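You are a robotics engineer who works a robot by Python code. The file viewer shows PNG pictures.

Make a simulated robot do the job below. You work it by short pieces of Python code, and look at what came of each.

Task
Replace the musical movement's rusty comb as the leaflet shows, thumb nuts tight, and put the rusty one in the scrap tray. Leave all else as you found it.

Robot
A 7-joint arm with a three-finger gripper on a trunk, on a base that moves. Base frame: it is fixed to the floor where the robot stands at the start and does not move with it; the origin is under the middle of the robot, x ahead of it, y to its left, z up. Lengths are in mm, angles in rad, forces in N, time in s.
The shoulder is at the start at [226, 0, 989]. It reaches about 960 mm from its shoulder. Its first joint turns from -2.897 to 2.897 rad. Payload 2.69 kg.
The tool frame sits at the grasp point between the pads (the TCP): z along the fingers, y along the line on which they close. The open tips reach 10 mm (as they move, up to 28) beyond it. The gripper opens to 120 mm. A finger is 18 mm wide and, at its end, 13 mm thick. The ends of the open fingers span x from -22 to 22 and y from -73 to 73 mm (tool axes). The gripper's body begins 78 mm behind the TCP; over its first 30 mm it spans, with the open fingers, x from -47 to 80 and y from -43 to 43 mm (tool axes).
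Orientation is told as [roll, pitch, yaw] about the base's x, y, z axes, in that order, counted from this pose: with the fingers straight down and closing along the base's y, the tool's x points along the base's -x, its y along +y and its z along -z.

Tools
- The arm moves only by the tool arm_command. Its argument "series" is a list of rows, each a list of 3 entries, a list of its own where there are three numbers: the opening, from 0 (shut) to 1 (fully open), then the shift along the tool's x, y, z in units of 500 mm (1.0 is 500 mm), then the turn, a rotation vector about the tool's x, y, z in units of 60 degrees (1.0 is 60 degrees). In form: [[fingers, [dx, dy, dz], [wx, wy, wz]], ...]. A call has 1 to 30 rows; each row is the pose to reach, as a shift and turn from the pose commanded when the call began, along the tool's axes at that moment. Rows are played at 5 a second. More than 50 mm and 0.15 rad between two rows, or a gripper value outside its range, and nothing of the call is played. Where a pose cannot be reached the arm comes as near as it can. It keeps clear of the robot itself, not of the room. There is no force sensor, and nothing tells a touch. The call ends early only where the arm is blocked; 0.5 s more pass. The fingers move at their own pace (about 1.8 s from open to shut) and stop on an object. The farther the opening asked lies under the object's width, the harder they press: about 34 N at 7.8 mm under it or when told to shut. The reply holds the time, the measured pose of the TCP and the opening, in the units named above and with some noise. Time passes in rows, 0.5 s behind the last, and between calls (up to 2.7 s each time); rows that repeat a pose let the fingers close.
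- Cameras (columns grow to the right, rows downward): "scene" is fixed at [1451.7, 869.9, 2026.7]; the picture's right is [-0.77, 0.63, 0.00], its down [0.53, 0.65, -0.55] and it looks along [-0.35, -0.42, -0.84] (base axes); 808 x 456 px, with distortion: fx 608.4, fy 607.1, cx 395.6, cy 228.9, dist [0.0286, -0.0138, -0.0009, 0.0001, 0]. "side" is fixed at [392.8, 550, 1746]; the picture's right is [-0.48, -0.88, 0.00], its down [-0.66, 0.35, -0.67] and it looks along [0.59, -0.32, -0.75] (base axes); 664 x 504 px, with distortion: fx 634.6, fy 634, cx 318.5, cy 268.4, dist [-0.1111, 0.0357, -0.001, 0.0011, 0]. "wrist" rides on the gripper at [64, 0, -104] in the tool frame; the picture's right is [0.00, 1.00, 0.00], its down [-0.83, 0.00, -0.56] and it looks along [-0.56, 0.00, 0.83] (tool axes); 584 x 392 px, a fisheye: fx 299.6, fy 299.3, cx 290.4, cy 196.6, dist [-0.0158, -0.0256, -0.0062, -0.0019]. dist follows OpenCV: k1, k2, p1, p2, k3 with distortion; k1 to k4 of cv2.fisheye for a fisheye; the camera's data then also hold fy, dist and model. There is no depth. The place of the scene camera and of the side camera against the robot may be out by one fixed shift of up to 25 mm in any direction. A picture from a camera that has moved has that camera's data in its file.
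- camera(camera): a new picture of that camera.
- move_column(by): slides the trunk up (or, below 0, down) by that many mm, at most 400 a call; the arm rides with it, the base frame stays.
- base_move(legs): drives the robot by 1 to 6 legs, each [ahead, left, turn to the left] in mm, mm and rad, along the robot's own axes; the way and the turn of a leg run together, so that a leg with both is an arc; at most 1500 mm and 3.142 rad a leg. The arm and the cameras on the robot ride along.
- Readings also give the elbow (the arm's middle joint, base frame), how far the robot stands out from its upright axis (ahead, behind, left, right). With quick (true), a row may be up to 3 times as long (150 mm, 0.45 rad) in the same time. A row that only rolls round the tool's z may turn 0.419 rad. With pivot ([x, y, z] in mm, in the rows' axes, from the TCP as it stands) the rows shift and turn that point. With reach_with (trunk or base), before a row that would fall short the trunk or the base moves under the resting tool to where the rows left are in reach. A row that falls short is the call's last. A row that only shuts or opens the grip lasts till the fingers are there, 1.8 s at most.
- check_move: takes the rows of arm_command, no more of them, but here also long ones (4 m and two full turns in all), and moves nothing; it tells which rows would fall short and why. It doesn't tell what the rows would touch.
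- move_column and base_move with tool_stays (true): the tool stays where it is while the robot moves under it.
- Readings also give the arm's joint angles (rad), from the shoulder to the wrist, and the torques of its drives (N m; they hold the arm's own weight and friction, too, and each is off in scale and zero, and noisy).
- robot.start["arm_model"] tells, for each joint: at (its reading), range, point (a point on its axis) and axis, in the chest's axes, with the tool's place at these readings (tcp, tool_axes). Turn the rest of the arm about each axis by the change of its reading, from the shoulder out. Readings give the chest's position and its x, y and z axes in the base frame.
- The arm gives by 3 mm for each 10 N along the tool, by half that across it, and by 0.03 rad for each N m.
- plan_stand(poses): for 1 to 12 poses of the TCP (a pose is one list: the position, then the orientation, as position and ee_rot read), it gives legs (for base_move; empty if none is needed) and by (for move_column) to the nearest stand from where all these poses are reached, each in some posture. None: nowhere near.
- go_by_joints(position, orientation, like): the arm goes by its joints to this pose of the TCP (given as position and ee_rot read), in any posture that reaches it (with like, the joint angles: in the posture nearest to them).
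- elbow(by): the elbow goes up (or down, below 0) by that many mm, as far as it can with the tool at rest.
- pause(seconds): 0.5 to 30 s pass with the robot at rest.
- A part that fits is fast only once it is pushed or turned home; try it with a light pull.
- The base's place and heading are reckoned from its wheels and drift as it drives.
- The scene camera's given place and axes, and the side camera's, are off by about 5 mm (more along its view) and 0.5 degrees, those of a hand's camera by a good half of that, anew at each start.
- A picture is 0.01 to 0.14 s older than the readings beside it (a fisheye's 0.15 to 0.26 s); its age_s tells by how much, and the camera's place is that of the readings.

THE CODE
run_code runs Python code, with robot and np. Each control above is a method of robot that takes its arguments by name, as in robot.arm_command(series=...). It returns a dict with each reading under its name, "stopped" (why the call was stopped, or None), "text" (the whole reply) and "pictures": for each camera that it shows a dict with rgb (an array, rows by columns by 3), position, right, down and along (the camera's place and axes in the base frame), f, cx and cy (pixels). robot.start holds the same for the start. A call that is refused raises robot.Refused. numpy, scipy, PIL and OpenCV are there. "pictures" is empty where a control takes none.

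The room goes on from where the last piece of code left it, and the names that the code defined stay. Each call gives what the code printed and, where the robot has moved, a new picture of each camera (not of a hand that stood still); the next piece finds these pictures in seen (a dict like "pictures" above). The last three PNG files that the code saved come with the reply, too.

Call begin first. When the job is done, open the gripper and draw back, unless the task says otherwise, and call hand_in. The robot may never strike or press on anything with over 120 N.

Request:
begin()

```text
The code runs in /workdir/runs/start0.
time_s: 0.0
position: [416.3, 385.8, 986.7]
ee_rot: [0.0, 0.001, -0.001]
finger_gap: 120.0
joint angles: [-2.103, 1.874, 1.173, 1.852, 1.154, 1.847, -3.011]
joint torques: [0.37, 10.94, -14.55, -1.97, 0.24, -0.08, -0.03]
elbow: [80.5, 308.0, 1108.8]
trunk travel left (down, up): [-566.0, 47.0]
robot x, y, heading: [1.8, -1.9, -0.002]
stands out: [464.0, 306.0, 468.0, 306.0]
chest position: [125.6, -0.8, 989.9]
chest axes: [[1.0, 0.0, 0.0], [0.0, 1.0, 0.0], [0.0, 0.0, 1.0]]
at 0 s; pictures: scene, wrist, side
```

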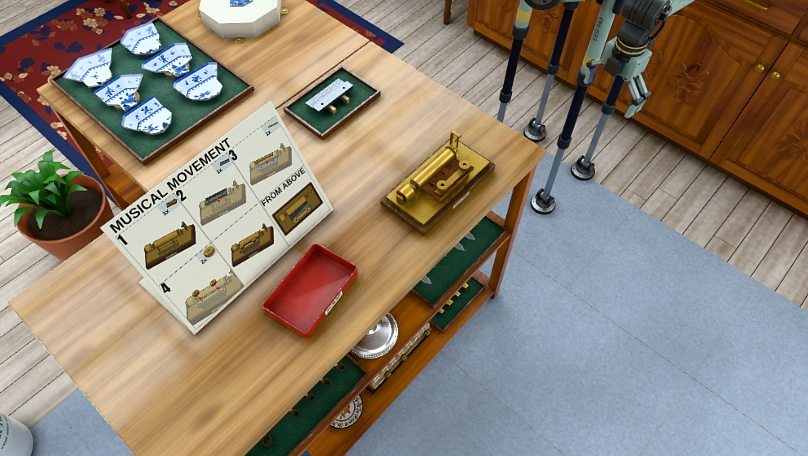

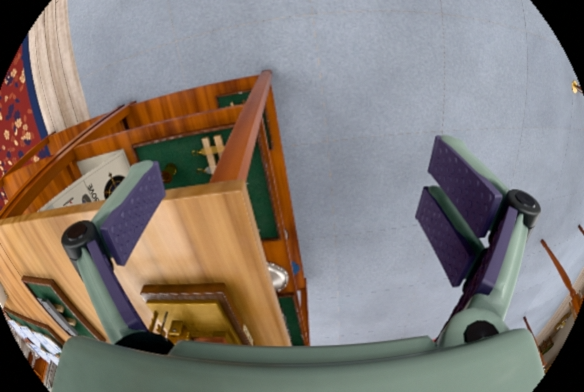

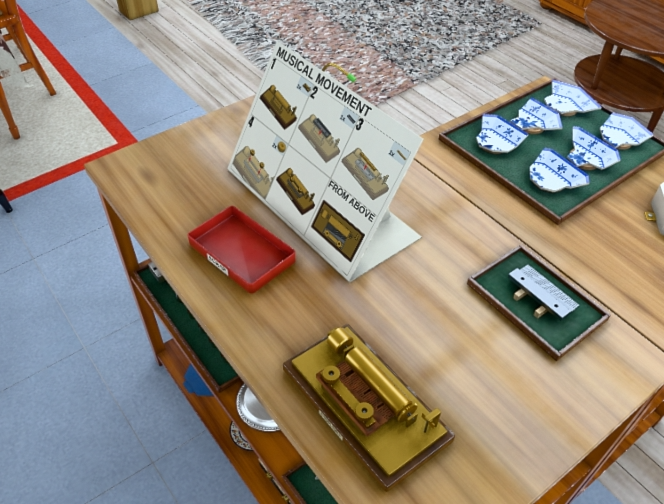

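```python
import numpy as np, cv2
from PIL import Image
print(robot.start.keys())
for k,v in robot.start.items():
    if k!='pictures': print(k, v)
for c,p in robot.start['pictures'].items():
    print(c,{k:v for k,v in p.items() if k!='rgb'})
def crop(p,x0,y0,x1,y1,s,name):
    im=Image.fromarray(p['rgb'] if isinstance(p,dict) else p).crop((x0,y0,x1,y1))
    im=im.resize((int((x1-x0)*s),int((y1-y0)*s)),Image.BICUBIC); im.save(name)
P=robot.start['pictures']
crop(P['scene'],90,90,350,340,4,'a.png')
crop(P['side'],210,30,440,290,4,'b.png')
crop(P['side'],270,230,630,500,3,'c.png')
```

```text
dict_keys(['stopped', 'text', 'time_s', 'position', 'ee_rot', 'finger_gap', 'joint angles', 'joint torques', 'elbow', 'trunk travel left (down, up)', 'robot x, y, heading', 'stands out', 'chest position', 'chest axes', 'pictures', 'arm_model'])
stopped None
text time_s: 0.0
position: [416.3, 385.8, 986.7]
ee_rot: [0.0, 0.001, -0.001]
finger_gap: 120.0
joint angles: [-2.103, 1.874, 1.173, 1.852, 1.154, 1.847, -3.011]
joint torques: [0.37, 10.94, -14.55, -1.97, 0.24, -0.08, -0.03]
elbow: [80.5, 308.0, 1108.8]
trunk travel left (down, up): [-566.0, 47.0]
robot x, y, heading: [1.8, -1.9, -0.002]
stands out: [464.0, 306.0, 468.0, 306.0]
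chest position: [125.6, -0.8, 989.9]
chest axes: [[1.0, 0.0, 0.0], [0.0, 1.0, 0.0], [0.0, 0.0, 1.0]]
time_s 0.0
position [416.3, 385.8, 986.7]
ee_rot [0.0, 0.001, -0.001]
finger_gap 120.0
joint angles [-2.103, 1.874, 1.173, 1.852, 1.154, 1.847, -3.011]
joint torques [0.37, 10.94, -14.55, -1.97, 0.24, -0.08, -0.03]
elbow [80.5, 308.0, 1108.8]
trunk travel left (down, up) [-566.0, 47.0]
robot x, y, heading [1.8, -1.9, -0.002]
stands out [464.0, 306.0, 468.0, 306.0]
chest position [125.6, -0.8, 989.9]
chest axes [[1.0, 0.0, 0.0], [0.0, 1.0, 0.0], [0.0, 0.0, 1.0]]
arm_model {'at': [-2.10312, 1.87379, 1.17269, 1.85127, 1.15419, 1.84708, -3.00999], 'range': [[-2.86234, 2.86234], [-1.15192, 2.16421], [-2.56563, 2.56563], [0.03491, 2.56563], [-2.86234, 2.86234], [-2.00713, 2.00713], [-3.00197, 3.00197]], 'point': [[100.0, 0.0, 100.0], [100.0, 0.0, 0.0], [47.7, 88.8, 32.2], [-44.3, 309.1, 120.5], [57.5, 355.1, 165.6], [291.0, 385.9, 232.5], [291.0, 385.9, 162.5]], 'axis': [[0.0, 0.0, -1.0], [0.8617, 0.5075, 0.0], [-0.4844, 0.8224, 0.2984], [0.1945, 0.4337, -0.8798], [0.9537, 0.126, 0.273], [-0.131, 0.9914, -0.0001], [0.0002, -0.0001, -1.0]], 'slides': [False, False, False, False, False, False, False], 'tcp': [291.0, 385.9, -2.9], 'tool_axes': [[-1.0, 0.0003, -0.0002], [0.0003, 1.0, -0.0001], [0.0002, -0.0001, -1.0]]}
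scene {'position': array([1451.7,  869.9, 2026.7]), 'right': array([-0.7731,  0.6343,  0.    ]), 'down': array([ 0.5308,  0.6468, -0.5476]), 'along': array([-0.3474, -0.4234, -0.8367]), 'f': 608.4, 'cx': 395.6, 'cy': 228.9, 'fy': 607.1, 'dist': array([ 0.0286, -0.0138, -0.0009,  0.0001,  0.    ]), 'model': 'radial', 'age_s': 0.041}
wrist {'position': array([ 352. ,  385.9, 1089.7]), 'right': array([-3.6e-03,  1.0e+00,  3.0e-04]), 'down': array([0.8306, 0.0028, 0.5569]), 'along': array([ 0.5569,  0.0023, -0.8306]), 'f': 299.6, 'cx': 290.4, 'cy': 196.6, 'fy': 299.3, 'dist': array([-0.0158, -0.0256, -0.0062, -0.0019]), 'model': 'fisheye', 'age_s': 0.204}
side {'position': array([ 392.8,  550. , 1746. ]), 'right': array([-0.4753, -0.8798,  0.    ]), 'down': array([-0.6559,  0.3543, -0.6665]), 'along': array([ 0.5864, -0.3168, -0.7455]), 'f': 634.6, 'cx': 318.5, 'cy': 268.4, 'fy': 634.0, 'dist': array([-0.1111,  0.0357, -0.001 ,  0.0011,  0.    ]), 'model': 'radial', 'age_s': 0.028}
at 0 s; pictures: a.png, b.png, c.png
```

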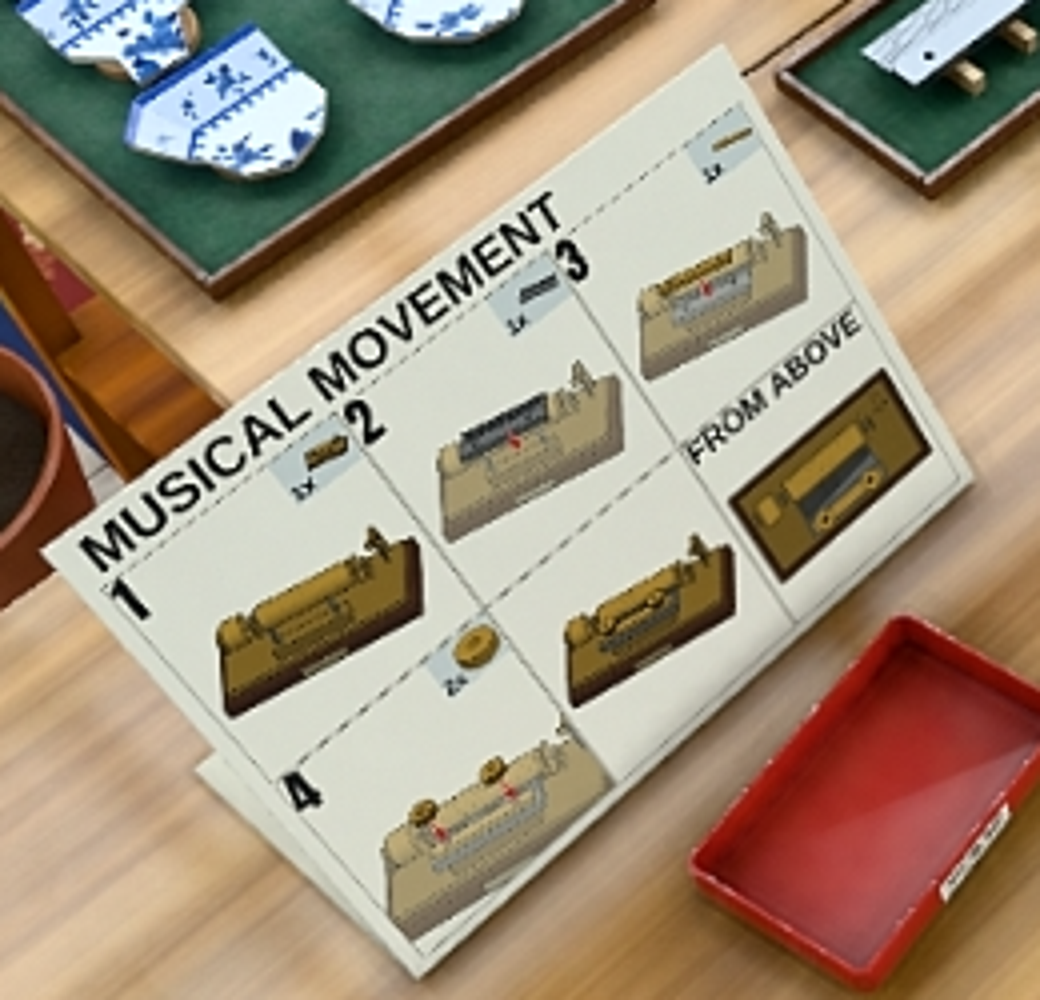

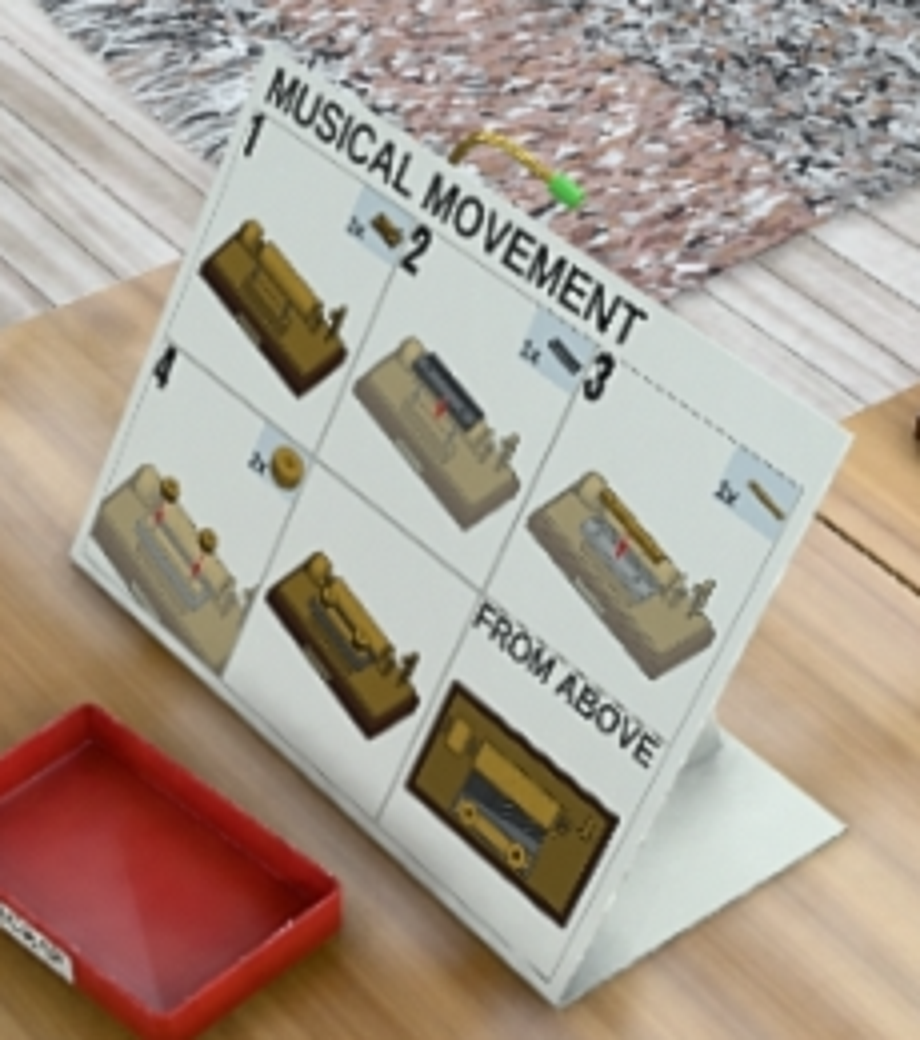

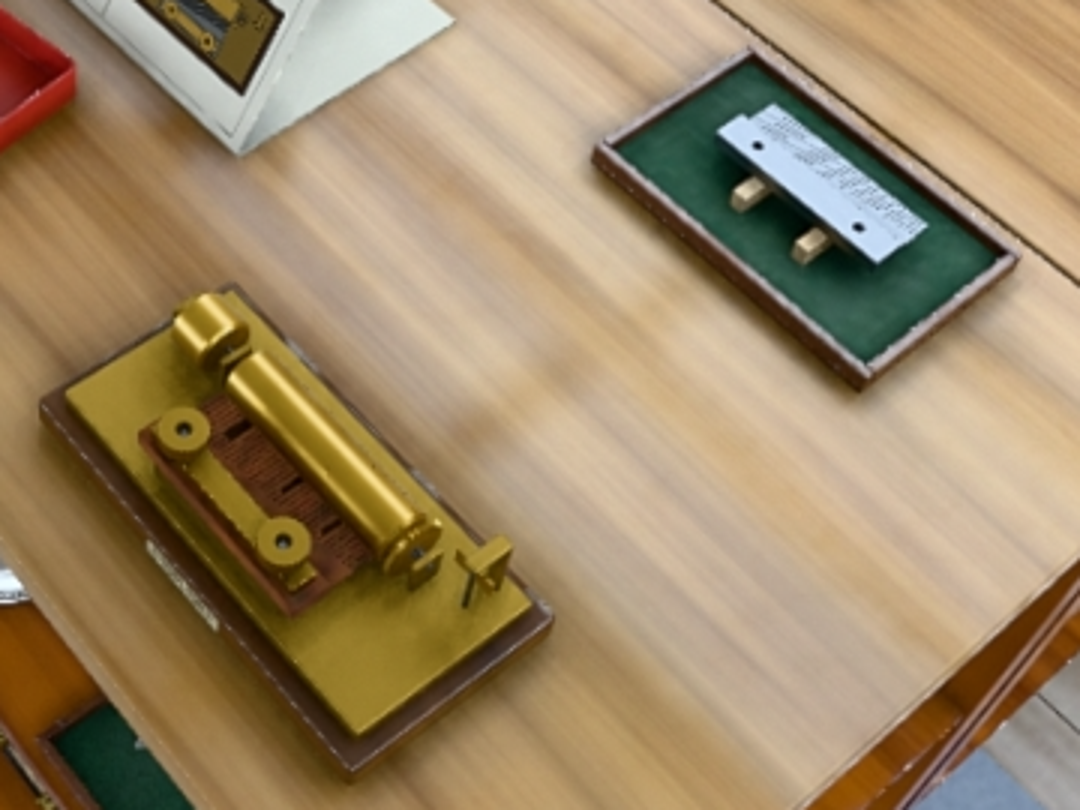

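```python
from scipy.spatial.transform import Rotation as Rot
import pickle
def Kmat(p): return np.array([[p['f'],0,p['cx']],[0,p.get('fy',p['f']),p['cy']],[0,0,1.]])
def Rcam(p): return np.array([p['right'],p['down'],p['along']],float).T
def ray(p,u,v):
    pt=np.array([[[u,v]]],float)
    if p['model']=='fisheye': n=cv2.fisheye.undistortPoints(pt,Kmat(p),np.array(p['dist'],float))[0,0]
    else: n=cv2.undistortPoints(pt,Kmat(p),np.array(p['dist'],float))[0,0]
    d=Rcam(p)@np.array([n[0],n[1],1.]); return np.array(p['position'],float), d/np.linalg.norm(d)
def proj(p,X):
    X=np.atleast_2d(np.array(X,float)); Xc=(X-np.array(p['position']))@Rcam(p)
    if p['model']=='fisheye':
        r=np.hypot(Xc[:,0],Xc[:,1]); th=np.arctan2(r,Xc[:,2]); k=p['dist']
        td=th*(1+k[0]*th**2+k[1]*th**4+k[2]*th**6+k[3]*th**8); s=td/np.maximum(r,1e-9)
        return np.c_[p['f']*Xc[:,0]*s+p['cx'],p['fy']*Xc[:,1]*s+p['cy']]
    uv,_=cv2.projectPoints(Xc,np.zeros(3),np.zeros(3),Kmat(p),np.array(p['dist'],float)); return uv[:,0]
def tri(obs):
    A=np.zeros((3,3));b=np.zeros(3);rs=[]
    for p,u,v in obs:
        o,d=ray(p,u,v); M=np.eye(3)-np.outer(d,d); A+=M;b+=M@o;rs.append((o,M))
    X=np.linalg.solve(A,b); return X,[round(float(np.linalg.norm(M@(X-o))),2) for o,M in rs]
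def onz(p,u,v,z):
    o,d=ray(p,u,v); return o+d*(z-o[2])/d[2]
np.set_printoptions(precision=2,suppress=True,linewidth=160)
sc,sd=P['scene'],P['side']
for n,a,b in [('table corner far',(9,303),(None,None)),('mov corner',(423,235),(284,365)),('mov c2',(495,166),(387,487)),('tray green',(324,138),(468,279)),('tray green2',(381,93),(557,358)),('leaflet br',(333,210),(350,281)),('leaflet tr',(271,101),(423,139)),('leaflet tl',(101,227),(278,41)),('red',(308,337),(188,235)),('red2',(358,268),(251,291))]:
    if b[0] is None: continue
    print(n,tri([(sc,*a),(sd,*b)]))
crop(sc,270,50,560,250,4,'a.png')
```

```text
mov corner (array([928.58, 327.8 , 857.53]), [2.78, 2.78])
mov c2 (array([665.91, 292.54, 866.91]), [2.06, 2.06])
tray green (array([932.36, -52.86, 861.1 ]), [3.54, 3.54])
tray green2 (array([719.93, -84.17, 858.68]), [0.54, 0.54])
leaflet br (array([1042.43,  134.61,  847.51]), [2.88, 2.88])
leaflet tr (array([1067.3 ,  -11.09, 1105.88]), [1.53, 1.53])
leaflet tl (array([1477.57,   59.86, 1105.88]), [3.31, 3.31])
red (array([1276.85,  367.4 ,  869.5 ]), [7.01, 7.01])
red2 (array([1097.38,  308.25,  862.78]), [0.21, 0.21])
at 0 s; pictures: a.png
```

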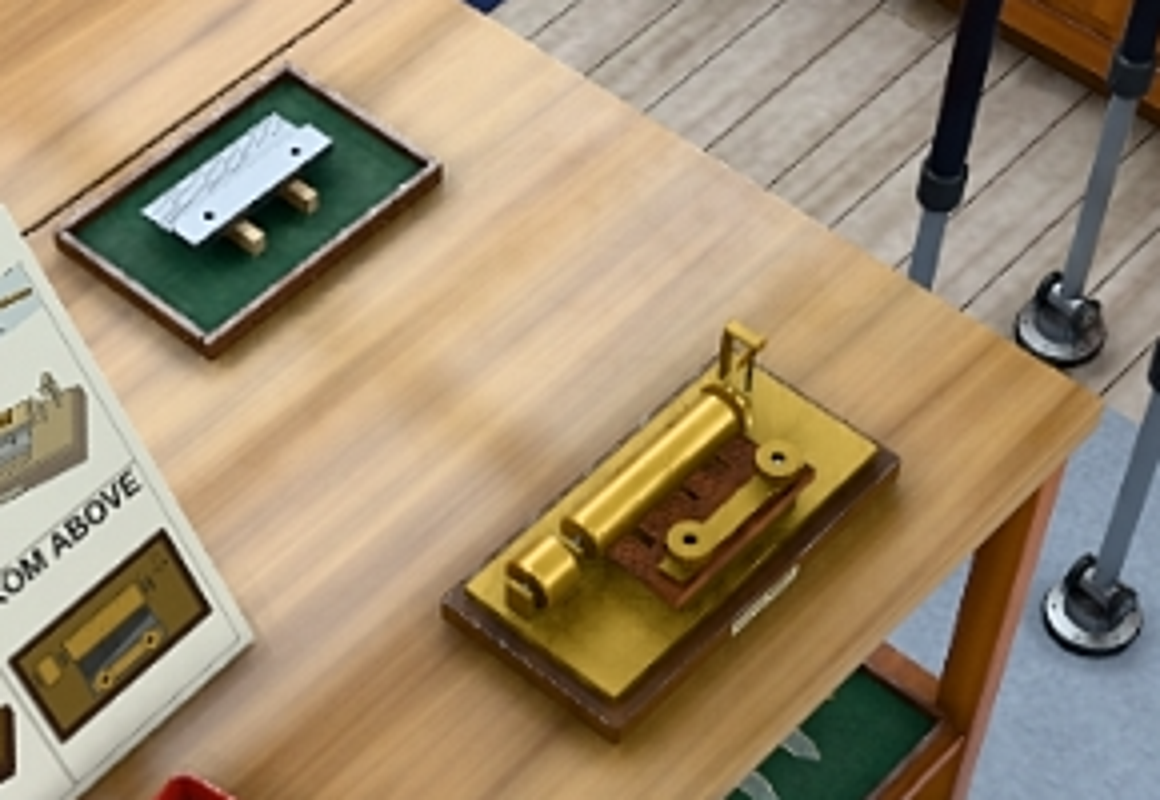

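```python
R0=np.diag([-1.,1,-1])
def rpy2R(e): return Rot.from_euler('xyz',e).as_matrix()@R0
def R2rpy(R): return Rot.from_matrix(R@R0).as_euler('xyz')
def Ry(yaw,pitch=0,roll=0): return Rot.from_euler('z',yaw).as_matrix()@rpy2R([roll,pitch,0])
class S: pass
st=S(); st.p=np.array(robot.start['position']); st.R=rpy2R(robot.start['ee_rot']); st.g=1.0; st.last=robot.start
def row(p,R,g,p0=None,Rr=None):
    p0=st.p if p0 is None else p0; Rr=st.R if Rr is None else Rr
    return [float(g),(Rr.T@(np.array(p)-p0)/500).tolist(),(Rot.from_matrix(Rr.T@R).as_rotvec()/(np.pi/3)).tolist()]
for tp in [(800,270,1050),(800,270,920),(830,-130,900),(1190,290,920)]:
    for yaw in [0,np.pi/2,-np.pi/2]:
        print(tp,yaw,robot.check_move(series=[row((416,386,1080),st.R,1),row((tp[0],tp[1],1080),Ry(yaw),1),row(tp,Ry(yaw),1)])['text'])
for u,v in [(545,150),(9,303),(372,41),(131,455),(246,455)]: print(onz(sc,u,v,850))
```

```text
(800, 270, 1050) 0 would fall short: row 1, 2, 3 (row 1: the arm would meet the robot's body; short by 13.0 mm and 0.0 rad; another posture of the arm reaches the last pose; with reach_with the robot looks for a place from which the rows are in reach)
(800, 270, 1050) 1.5707963267948966 would fall short: row 1, 2, 3 (row 1: the arm would meet the robot's body; short by 13.0 mm and 0.0 rad; another posture of the arm reaches the last pose; with reach_with the robot looks for a place from which the rows are in reach)
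(800, 270, 1050) -1.5707963267948966 would fall short: row 1, 2 (row 1: the arm would meet the robot's body; short by 13.0 mm and 0.0 rad; another posture of the arm reaches the last pose; with reach_with the robot looks for a place from which the rows are in reach)
(800, 270, 920) 0 would fall short: row 1, 2, 3 (row 1: the arm would meet the robot's body; short by 13.0 mm and 0.0 rad; another posture of the arm reaches the last pose; with reach_with the robot looks for a place from which the rows are in reach)
(800, 270, 920) 1.5707963267948966 would fall short: row 1, 2, 3 (row 1: the arm would meet the robot's body; short by 13.0 mm and 0.0 rad; another posture of the arm reaches the last pose; with reach_with the robot looks for a place from which the rows are in reach)
(800, 270, 920) -1.5707963267948966 would fall short: row 1, 2 (row 1: the arm would meet the robot's body; short by 13.0 mm and 0.0 rad; another posture of the arm reaches the last pose; with reach_with the robot looks for a place from which the rows are in reach)
(830, -130, 900) 0 would fall short: row 1, 2, 3 (row 1: the arm would meet the robot's body; short by 13.0 mm and 0.0 rad; another posture of the arm reaches the last pose; with reach_with the robot looks for a place from which the rows are in reach)
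(830, -130, 900) 1.5707963267948966 would fall short: row 1, 2, 3 (row 1: the arm would meet the robot's body; short by 13.0 mm and 0.0 rad; another posture of the arm reaches the last pose; with reach_with the robot looks for a place from which the rows are in reach)
(830, -130, 900) -1.5707963267948966 would fall short: row 1, 2, 3 (row 1: the arm would meet the robot's body; short by 13.0 mm and 0.0 rad; another posture of the arm reaches the last pose; with reach_with the robot looks for a place from which the rows are in reach)
(1190, 290, 920) 0 would fall short: row 1, 2, 3 (row 1: the arm would meet the robot's body; short by 13.0 mm and 0.0 rad; no clear posture reaches the last pose from here; it does with the base 450.0 mm ahead and 0.0 to the left; with reach_with the robot looks for a place from which the rows are in reach)
(1190, 290, 920) 1.5707963267948966 would fall short: row 1, 2, 3 (row 1: the arm would meet the robot's body; short by 13.0 mm and 0.0 rad; no clear posture reaches the last pose from here; it does with the base 450.0 mm ahead and 0.0 to the left; with reach_with the robot looks for a place from which the rows are in reach)
(1190, 290, 920) -1.5707963267948966 would fall short: row 1, 2, 3 (row 1: the arm would meet the robot's body; short by 13.0 mm and 0.0 rad; no clear posture reaches the last pose from here; it does with the base 450.0 mm ahead and 0.0 to the left; with reach_with the robot looks for a place from which the rows are in reach)
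[521.14 329.25 850.  ]
[1717.32  -99.96  850.  ]
[ 603.77 -270.9   850.  ]
[1658.82  351.42  850.  ]
[1495.6   486.56  850.  ]
at 0 s; pictures: scene, wrist, side
```

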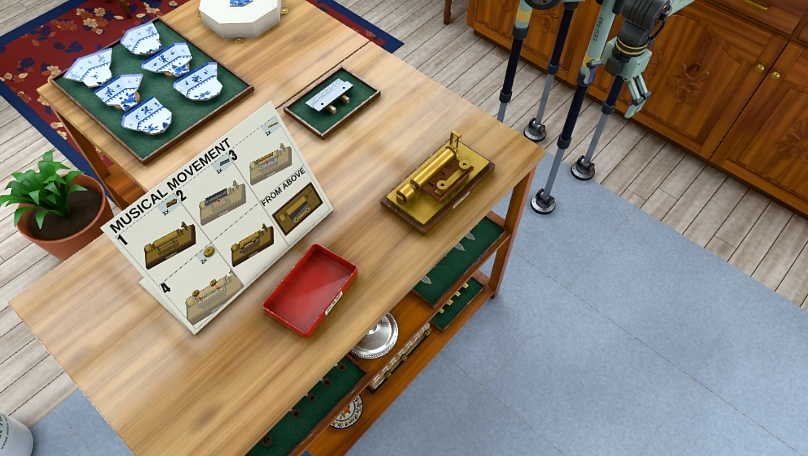

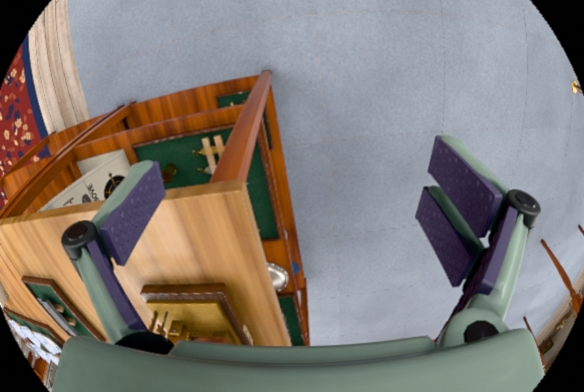

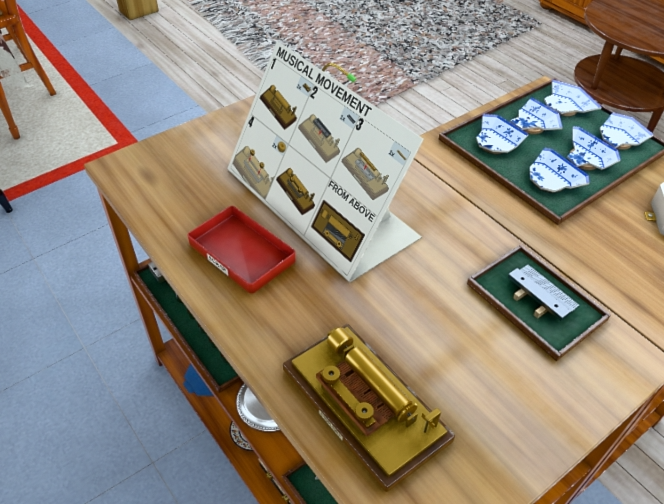

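```python
AM=robot.start['arm_model']
q0=np.array(AM['at']); rng=np.array(AM['range']); PT=np.array(AM['point']); AX=np.array(AM['axis']); AX/=np.linalg.norm(AX,axis=1)[:,None]
def fk_chest(q):
    R=np.eye(3);t=np.zeros(3);pts=[]
    for i in range(7):
        pts.append(R@PT[i]+t)
        Ri=Rot.from_rotvec(AX[i]*(q[i]-q0[i])).as_matrix(); ti=PT[i]-Ri@PT[i]
        t=R@ti+t; R=R@Ri
    return R@np.array(AM['tcp'])+t, R@np.array(AM['tool_axes']).T, np.array(pts)
print(fk_chest(np.zeros(7)))
ya=0.16
poses=[[800,290,910,0,0,ya],[800,290,1000,0,0,ya],[800,290,910,0,0,ya-np.pi/2],[830,-120,880,0,0,ya-np.pi/2],[830,-120,1000,0,0,ya-np.pi/2],[1190,290,880,0,0,ya-np.pi/2],[1190,290,1000,0,0,ya-np.pi/2]]
print(robot.plan_stand(poses=poses)['text'])
print(robot.plan_stand(poses=poses[:5])['text'])
def t2(a,b): print(tri([(sc,270+a[0]/4,50+a[1]/4),(sd,270+b[0]/3,230+b[1]/3)]))
t2((690,540),(184,430)); t2((778,457),(283,541))
t2((208,216),(757,147)); t2((295,151),(858,227))
t2((195,244),(718,131)); t2((332,140),(878,263))
t2((142,211),(775,103)); t2((275,112),(928,225))
```

```text
(array([ 100.03,    0.01, -955.5 ]), array([[-1.,  0.,  0.],
       [ 0.,  1., -0.],
       [-0., -0., -1.]]), array([[ 100.  ,    0.  ,  100.  ],
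       [ 100.  ,    0.  ,    0.  ],
       [  99.98,    0.  , -107.97],
       [ 135.29,    0.03, -360.05],
       [ 100.05,   -0.05, -475.26],
       [ 100.02,    0.  , -720.1 ],
       [ 100.04,   -0.  , -790.1 ]]))
legs: [[525.0, 675.0, 0.0], [0.0, 0.0, -1.047]]
by: 0.0
legs: [[150.0, 0.0, 0.0]]
by: 0.0
(array([838.53, 288.37, 929.26]), [1.39, 1.39])
(array([760.12, 277.19, 931.08]), [0.87, 0.87])
(array([ 875.78, -134.05,  877.67]), [0.08, 0.08])
(array([ 797.3 , -144.56,  879.45]), [0.19, 0.19])
(array([ 896.84, -119.79,  878.15]), [0.95, 0.95])
(array([ 771.73, -137.52,  878.68]), [0.11, 0.11])
(array([ 902.5 , -173.2 ,  869.97]), [1.11, 1.11])
(array([ 781.33, -189.28,  871.99]), [0.09, 0.09])
at 0 s; pictures: scene, wrist, side
```

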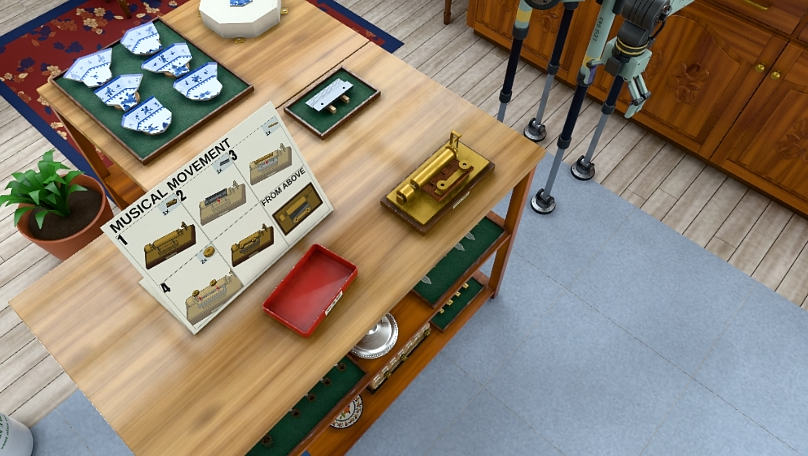

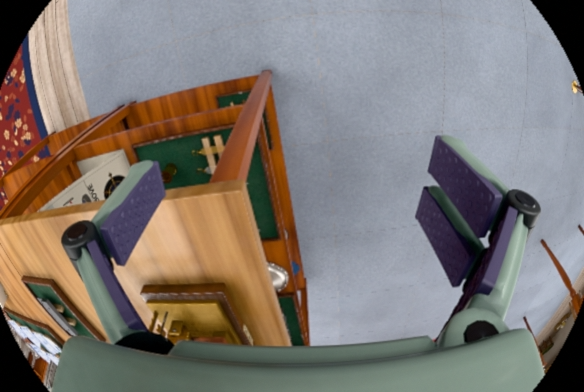

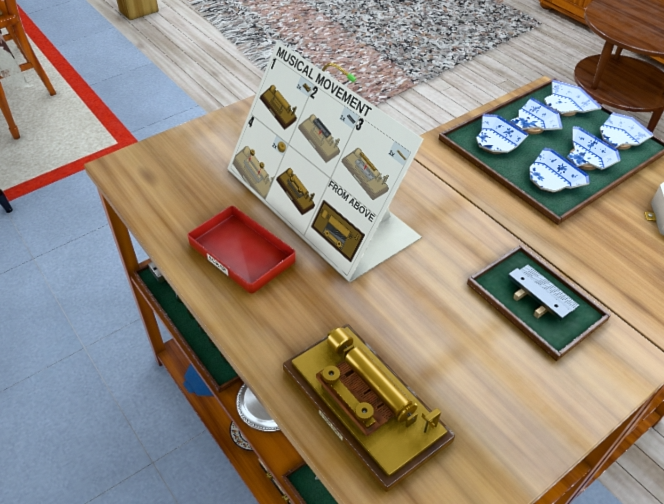

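```python
r=robot.move_column(by=40); print(r['text'])
r=robot.base_move(legs=[[170,70,0]]); print(r['text'])
st.last=r
from scipy.optimize import least_squares
def chest(r): return np.array(r['chest position']), np.array(r['chest axes']).T
def fk(q,r=None):
    c,A=chest(r or st.last); p,R,pts=fk_chest(q); return c+A@p, A@R, pts@A.T+c
def ik(p,R,qi,w=0.01,r=None):
    def f(q):
        pp,RR,_=fk(q,r); return np.r_[(pp-p)/100,Rot.from_matrix(RR@R.T).as_rotvec()*3,w*(q-qi)]
    s=least_squares(f,np.clip(qi,rng[:,0]+.02,rng[:,1]-.02),bounds=(rng[:,0]+.01,rng[:,1]-.01)); return s.x,np.linalg.norm(s.fun[:6])
rs=np.random.RandomState(0)
for k in range(14):
    qi=rs.uniform(rng[:,0],rng[:,1])*0.8; qi[1]=1.7;qi[3]=1.7;qi[0]=rs.uniform(-1.5,1)
    q,e=ik(np.array([800,283,930.]),Ry(0.15),qi)
    if e<.01: print(q,fk(q)[2][3])
```

```text
time_s: 1.1
position: [417.9, 386.2, 1026.2]
ee_rot: [0.0, 0.001, -0.001]
finger_gap: 120.0
joint angles: [-2.103, 1.869, 1.173, 1.854, 1.157, 1.848, -3.012]
joint torques: [0.83, 10.88, -14.91, -3.07, 0.23, -0.01, -0.01]
elbow: [82.9, 310.1, 1149.5]
trunk travel left (down, up): [-606.0, 7.0]
robot x, y, heading: [1.8, -1.9, -0.002]
stands out: [464.0, 306.0, 468.0, 306.0]
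chest position: [127.0, 0.8, 1030.0]
chest axes: [[1.0, 0.0, -0.0001], [0.0, 1.0, 0.0], [0.0001, 0.0, 1.0]]
time_s: 2.9
position: [583.8, 455.7, 1026.0]
ee_rot: [0.0, 0.001, -0.001]
finger_gap: 120.0
joint angles: [-2.103, 1.871, 1.173, 1.854, 1.157, 1.848, -3.011]
joint torques: [0.29, 10.63, -14.19, -2.36, 0.27, -0.17, 0.0]
elbow: [248.6, 377.3, 1149.7]
trunk travel left (down, up): [-607.0, 6.0]
robot x, y, heading: [168.4, 65.6, 0.004]
stands out: [464.0, 306.0, 468.0, 306.0]
chest position: [293.4, 69.7, 1030.4]
chest axes: [[1.0, 0.0006, -0.0003], [-0.0006, 1.0, -0.0002], [0.0003, 0.0002, 1.0]]
[ 0.5   1.83 -1.4   1.89 -1.27  1.65 -1.87] [ 714.39  -66.37 1126.91]
[-1.36  1.49  1.15  1.89  1.52  2.    2.47] [ 498.99  415.44 1014.78]
[ 0.52  2.15 -1.63  1.89 -1.02  1.35 -2.  ] [ 672.57  -49.94 1226.89]
[ 0.52  2.04 -1.55  1.89  2.03 -1.45  1.19] [ 688.65  -59.99 1194.32]
[-1.36  1.49  1.15  1.89 -1.63 -2.   -0.67] [ 498.91  415.47 1014.89]
[ 0.4   1.49 -1.15  1.89  1.63 -2.    1.34] [ 737.78  -39.98 1014.76]
[-1.4   1.59  1.23  1.89 -1.7  -1.89 -0.66] [ 485.73  419.07 1048.88]
[ 0.52  2.15 -1.63  1.89 -1.02  1.35 -2.  ] [ 672.58  -49.93 1226.89]
[ 0.46  1.65 -1.28  1.89 -1.39  1.82 -1.83] [ 729.19  -58.8  1070.4 ]
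[-1.49  2.15  1.63  1.89  1.02  1.35  2.67] [ 453.72  367.45 1226.9 ]
[ 0.4   1.49 -1.15  1.89 -1.52  2.   -1.8 ] [ 737.8   -39.91 1014.63]
at 3 s; pictures: scene, wrist, side
```

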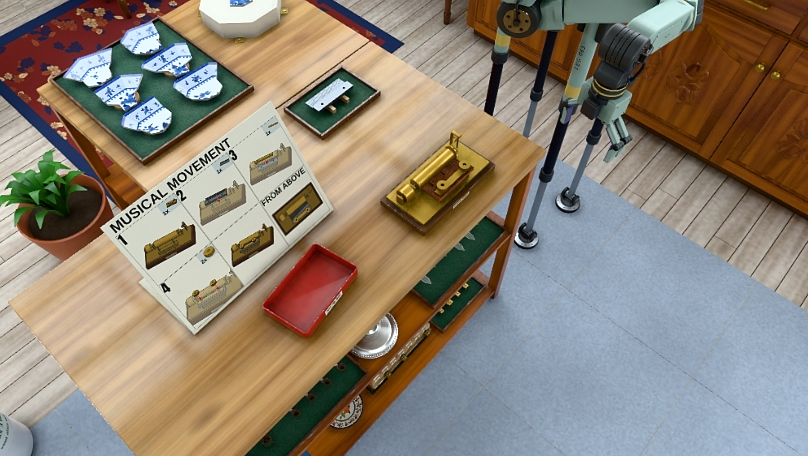

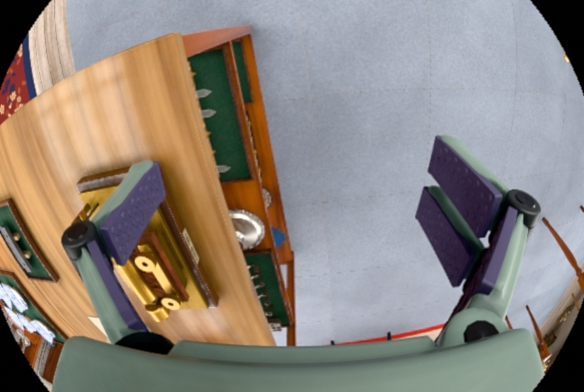

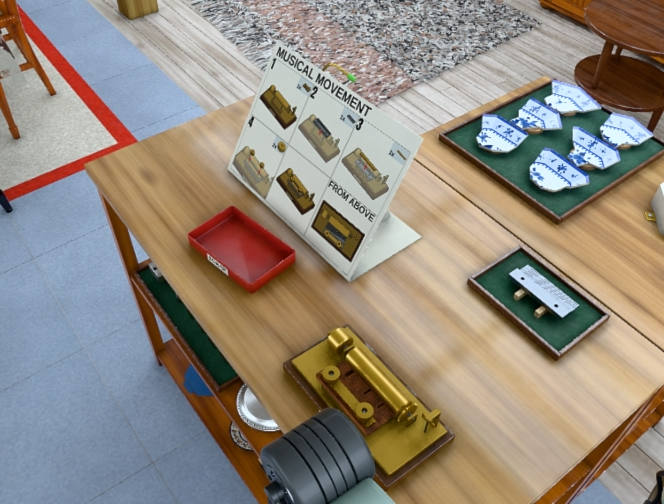

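```python
def upd(r):
    st.last=r; st.mp=np.array(r['position'],float); st.mR=rpy2R(r['ee_rot']); return r
def sync(r=None):
    if r is not None: upd(r)
    st.p=st.mp.copy(); st.R=st.mR.copy()
def show(r=None):
    r=r or st.last
    print('t',r['time_s'],'pos',r['position'],'rot',r['ee_rot'],'gap',r['finger_gap'],'err',st.mp-st.p,'rerr',np.round(Rot.from_matrix(st.mR@st.R.T).as_rotvec()*1000),'q',r['joint angles'],'stop',r['stopped'])
def gj(p,R,like=None):
    kw={} if like is None else {'like':[float(x) for x in like]}
    r=robot.go_by_joints(position=[float(x) for x in p],orientation=R2rpy(R).tolist(),**kw); upd(r); st.p=np.array(p,float); st.R=R.copy(); show(); return r
def play(poses,verbose=True):
    # poses: list of (p,R,g)
    for i in range(0,len(poses),30):
        ch=poses[i:i+30]
        r=robot.arm_command(series=[row(*x) for x in ch]); upd(r)
        st.p,st.R,st.g=np.array(ch[-1][0],float),ch[-1][1].copy(),ch[-1][2]
        if r['stopped']:
            print('STOPPED',r['text']); sync(); raise RuntimeError('stopped')
    if verbose: show()
    return r
def path(p0,Ra,p1,Rb,g,step=35,astep=0.12):
    p0=np.array(p0,float);p1=np.array(p1,float)
    rv=Rot.from_matrix(Ra.T@Rb).as_rotvec()
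    n=int(max(1,np.ceil(np.linalg.norm(p1-p0)/step),np.ceil(np.linalg.norm(rv)/astep)))
    return [(p0+(p1-p0)*k/n,Ra@Rot.from_rotvec(rv*k/n).as_matrix(),g) for k in range(1,n+1)]
def move(p=None,R=None,g=None,step=35,astep=0.12,hold=1,verbose=True):
    p=st.p if p is None else np.array(p,float); R=st.R if R is None else R; g=st.g if g is None else g
    ps=path(st.p,st.R,p,R,g,step,astep); return play(ps+[ps[-1]]*hold,verbose)
def cam(c='wrist'):
    r=robot.camera(camera=c); return r['pictures'][c]
sync(st.last)
r=gj([600,420,1070],Ry(0.5),like=[-1.9,2.05,1.4,1.9,1.1,1.7,2.7])
print(r['text'])
```

```text
Traceback (most recent call last):
  File "code6", line 34, in <module>
    r=gj([600,420,1070],Ry(0.5),like=[-1.9,2.05,1.4,1.9,1.1,1.7,2.7])
  File "code6", line 12, in gj
    r=robot.go_by_joints(position=[float(x) for x in p],orientation=R2rpy(R).tolist(),**kw); upd(r); st.p=np.array(p,float); st.R=R.copy(); show(); return r
Refused: it found no way there; nothing moved
at 3 s; pictures: scene, wrist, side
```

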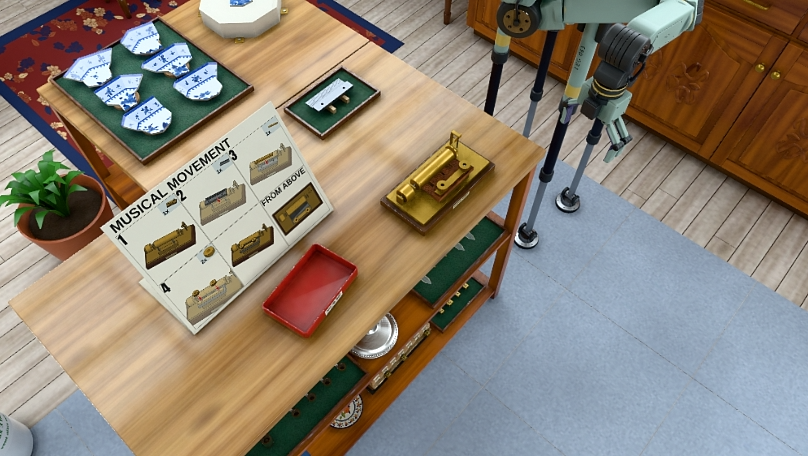

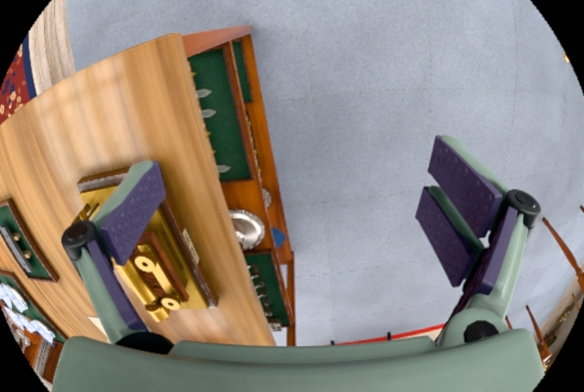

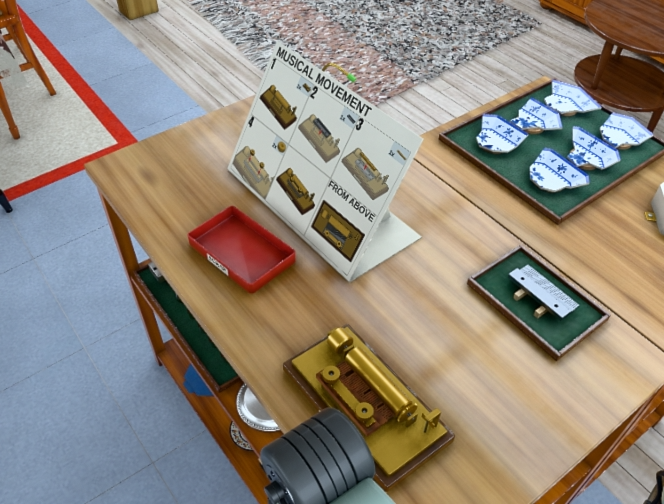

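```python
def chk(lst):
    # lst of (p,R); long turns accumulate relative to start
    print(robot.check_move(series=[row(p,R,st.g) for p,R in lst])['text'])
p=st.p
chk([(p,Ry(-a)) for a in np.arange(0.4,5.7,0.4)])
p2=np.array([740,300,1030.])
chk([(p,Ry(-0.8)),(p2,Ry(-1.0))]+[(p2,Ry(-a)) for a in np.arange(1.2,6.5,0.4)])
p3=np.array([800,283,935.])
chk([(p,Ry(-0.8)),(p2,Ry(-1.0)),(p3,Ry(-1.0))]+[(p3,Ry(-a)) for a in np.arange(1.2,6.5,0.4)])
```

```text
would fall short: row 8, 9, 10, 11, 12, 13, 14 (row 8: the arm would meet the robot's body; short by 0.0 mm and 3.089 rad; another posture of the arm reaches the last pose; with reach_with the robot looks for a place from which the rows are in reach)
would fall short: row 8 (row 8: the arm would meet the robot's body; short by 0.0 mm and 3.578 rad; another posture of the arm reaches the last pose; with reach_with the robot looks for a place from which the rows are in reach)
would fall short: row 9 (row 9: the arm would meet the robot's body; short by 0.0 mm and 3.613 rad; another posture of the arm reaches the last pose; with reach_with the robot looks for a place from which the rows are in reach)
at 3 s; pictures: scene, wrist, side
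```

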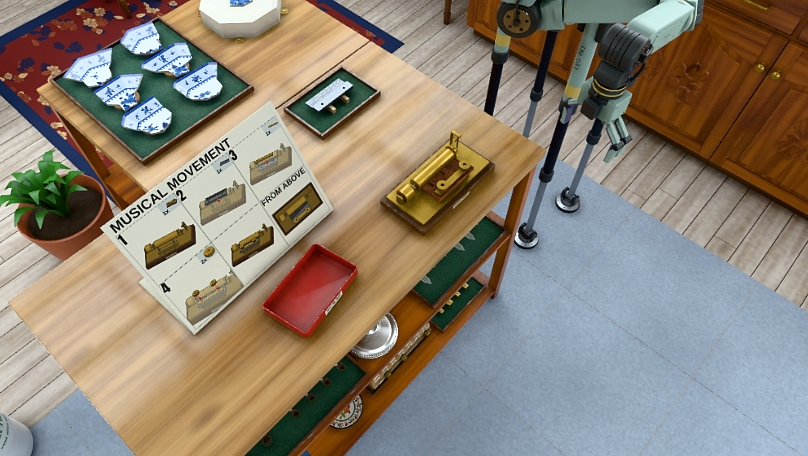

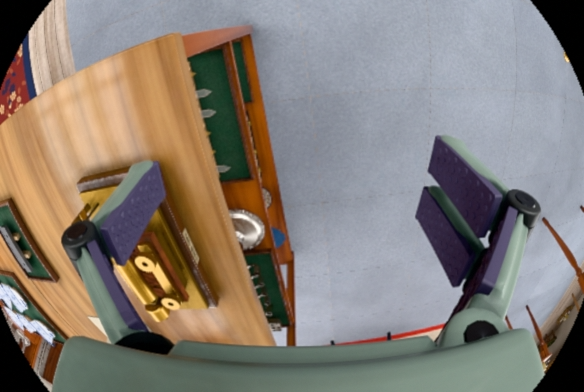

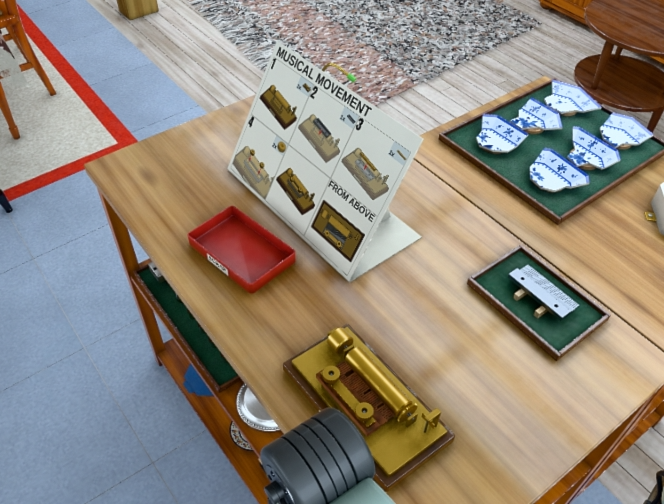

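```python
def rows(poses):
    out=[];prev=np.zeros(3)
    for x in poses:
        r_=row(x[0],x[1],x[2] if len(x)>2 else st.g); v=np.array(r_[2])*np.pi/3; n=np.linalg.norm(v)
        if n>1e-6:
            c=[v+v/n*2*np.pi*k for k in (-1,0,1)]; v=min(c,key=lambda w:np.linalg.norm(w-prev))
        prev=v; r_[2]=(v/(np.pi/3)).tolist(); out.append(r_)
    return out
def chk(lst): print(robot.check_move(series=rows(lst))['text'])
def play(poses,verbose=True):
    i=0
    while i<len(poses):
        ch=[]
        for x in poses[i:i+30]:
            if ch and np.linalg.norm(Rot.from_matrix(st.R.T@x[1]).as_rotvec())>2.8: break
            ch.append(x)
        i+=len(ch)
        r=robot.arm_command(series=rows(ch)); upd(r)
        st.p,st.R,st.g=np.array(ch[-1][0],float),ch[-1][1].copy(),ch[-1][2]
        if r['stopped']:
            print('STOPPED',r['text']); sync(); raise RuntimeError('stopped')
    if verbose: show()
    return r
chk([(p,Ry(-a)) for a in np.arange(0.4,5.7,0.4)])
chk([(p,Ry(-0.8)),(p2,Ry(-1.0))]+[(p2,Ry(-a)) for a in np.arange(1.2,6.1,0.4)])
chk([(p,Ry(-0.8)),(p2,Ry(-1.0)),(p3,Ry(-1.0))]+[(p3,Ry(-a)) for a in np.arange(1.2,6.1,0.4)])
```

```text
every row is in reach
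every row is in reach
every row is in reach
at 3 s; pictures: scene, wrist, side
```

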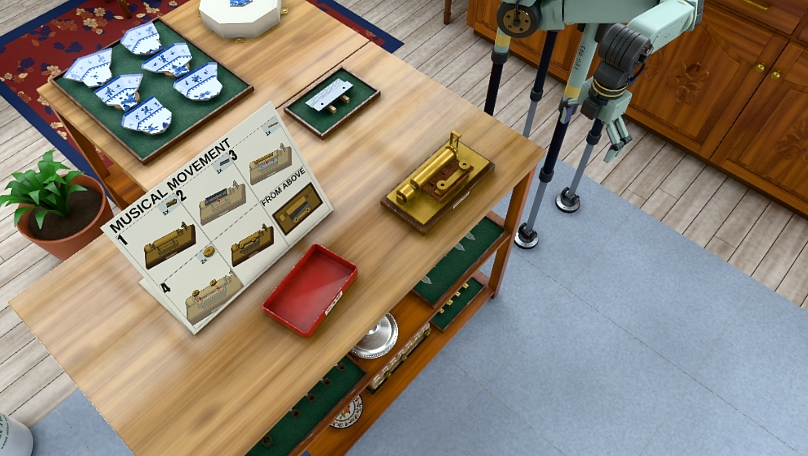

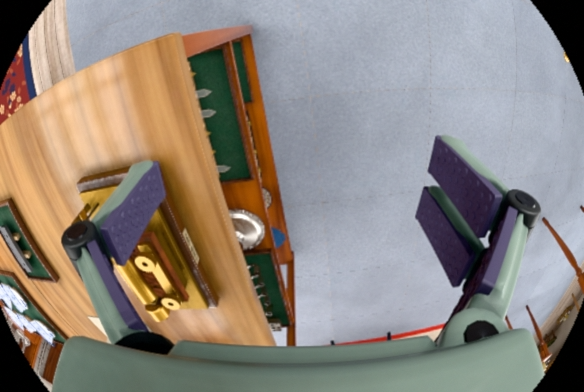

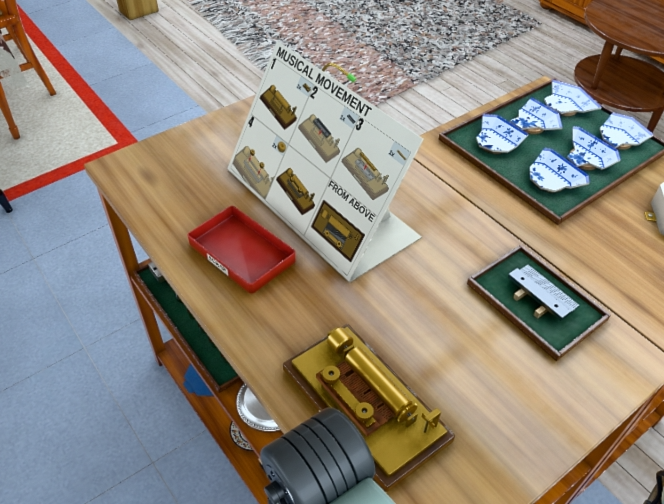

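```python
YA=0.15
move(R=Ry(YA-np.pi/2))
move([800,290,1030])
print(st.last['text'])
V={}
V['f1']=cam()
crop(V['f1'],0,0,584,392,2,'a.png')
```

```text
t 5.9 pos [584.0, 455.9, 1026.2] rot [-0.003, -0.003, -1.419] gap 120.0 err [0.2 0.2 0.2] rerr [-3.  3.  2.] q [-2.1, 1.866, 1.169, 1.852, 1.159, 1.855, -1.593] stop None
t 8.1 pos [801.3, 289.3, 1030.5] rot [-0.005, -0.001, -1.417] gap 120.0 err [ 1.3 -0.7  0.5] rerr [-2.  5.  4.] q [-1.459, 1.995, 1.299, 1.73, 1.1, 1.752, -2.096] stop None
time_s: 8.1
position: [801.3, 289.3, 1030.5]
ee_rot: [-0.005, -0.001, -1.417]
finger_gap: 120.0
joint angles: [-1.459, 1.995, 1.299, 1.73, 1.1, 1.752, -2.096]
joint torques: [-0.06, 10.6, -14.75, -2.72, 0.38, -0.33, 0.01]
elbow: [461.9, 386.6, 1188.8]
joints allow a turn about the tool's z of: [5.061, 0.0]
trunk travel left (down, up): [-607.0, 6.0]
robot x, y, heading: [169.2, 70.5, -0.002]
stands out: [718.0, 306.0, 392.0, 306.0]
chest position: [293.5, 70.0, 1030.8]
chest axes: [[1.0, 0.0007, 0.0003], [-0.0007, 1.0, -0.0001], [-0.0003, 0.0001, 1.0]]
at 8 s; pictures: scene, wrist, side, a.png
```

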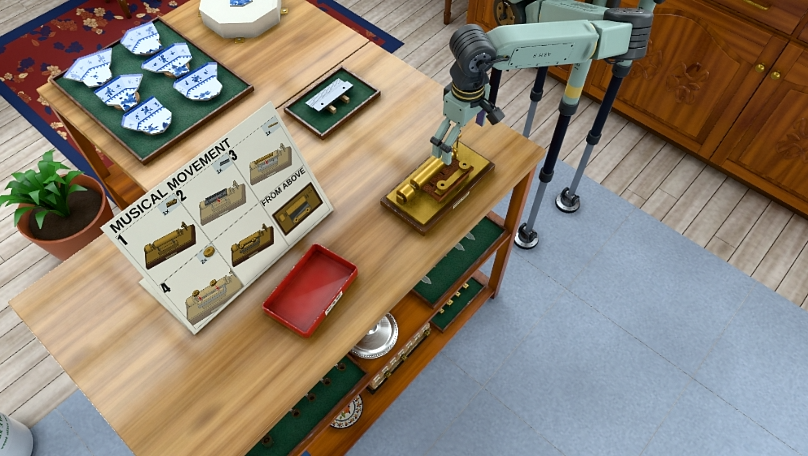

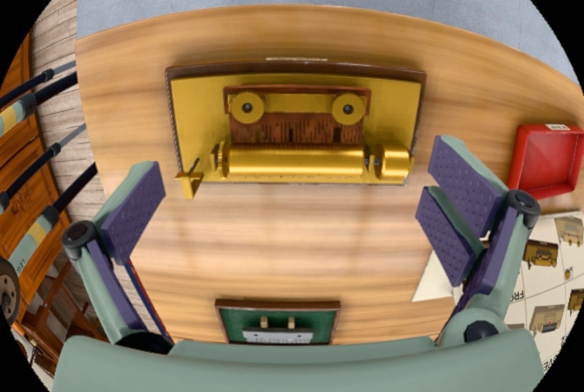

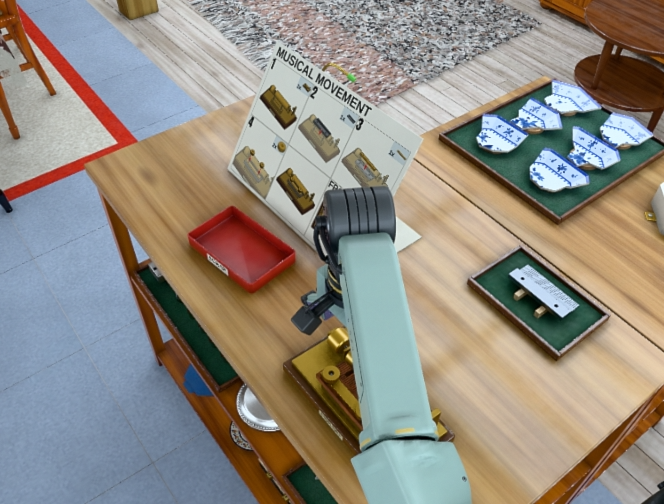

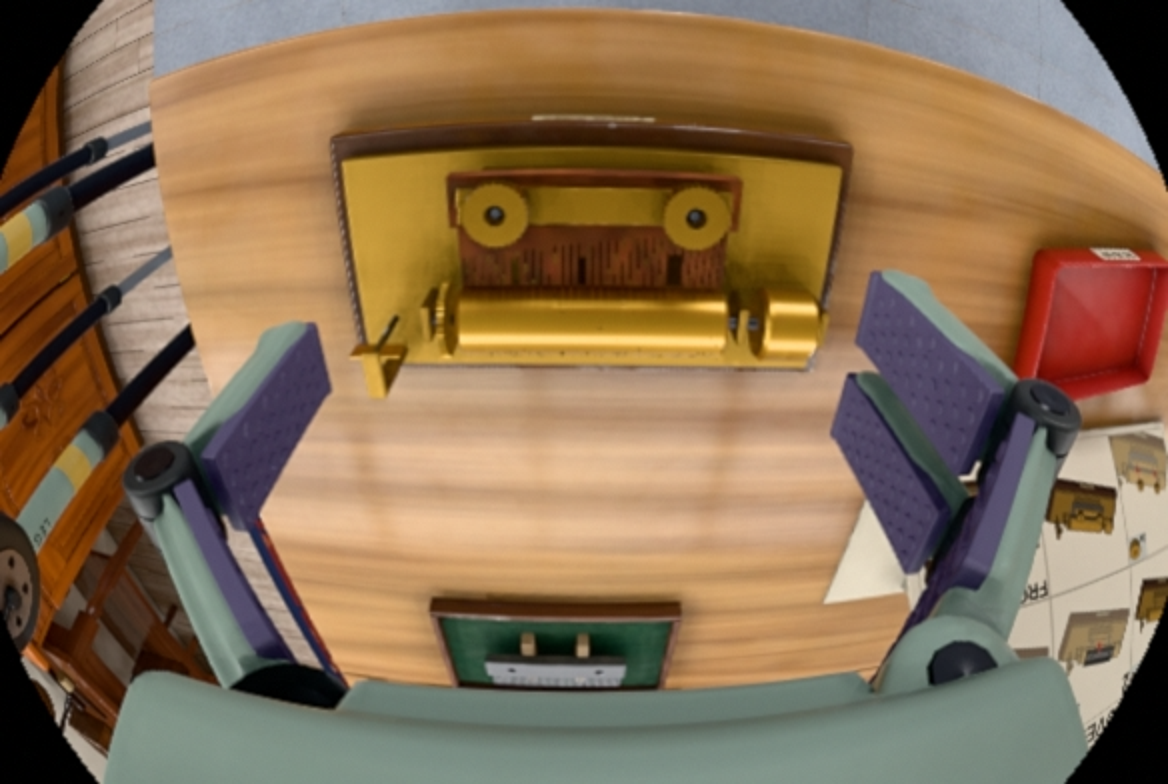

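```python
def snap(name,wait=0.5):
    if wait: upd(robot.pause(seconds=wait))
    r=robot.camera(camera='wrist'); p=r['pictures']['wrist']; 
    p['tp']=np.array(r['position']) if 'position' in r else st.mp; p['tR']=rpy2R(r['ee_rot']) if 'ee_rot' in r else st.mR
    V[name]=p; return p
move([805,260,985]); snap('f2')
move([795,345,965]); snap('f3')
print(robot.camera(camera='wrist')['text'])
crop(V['f2'],110,0,480,260,3,'a.png'); crop(V['f3'],110,100,480,360,3,'b.png')
```

```text
t 9.1 pos [805.8, 259.4, 985.8] rot [-0.003, -0.001, -1.417] gap 120.0 err [ 0.8 -0.6  0.8] rerr [-1.  3.  4.] q [-1.428, 1.948, 1.349, 1.836, 1.147, 1.674, -2.196] stop None
t 10.7 pos [794.1, 344.6, 965.1] rot [-0.003, -0.003, -1.417] gap 120.0 err [-0.9 -0.4  0.1] rerr [-3.  3.  4.] q [-1.527, 1.892, 1.395, 1.747, 1.218, 1.679, -1.991] stop None
taken
at 11 s; pictures: scene, wrist, side, a.png, b.png
```

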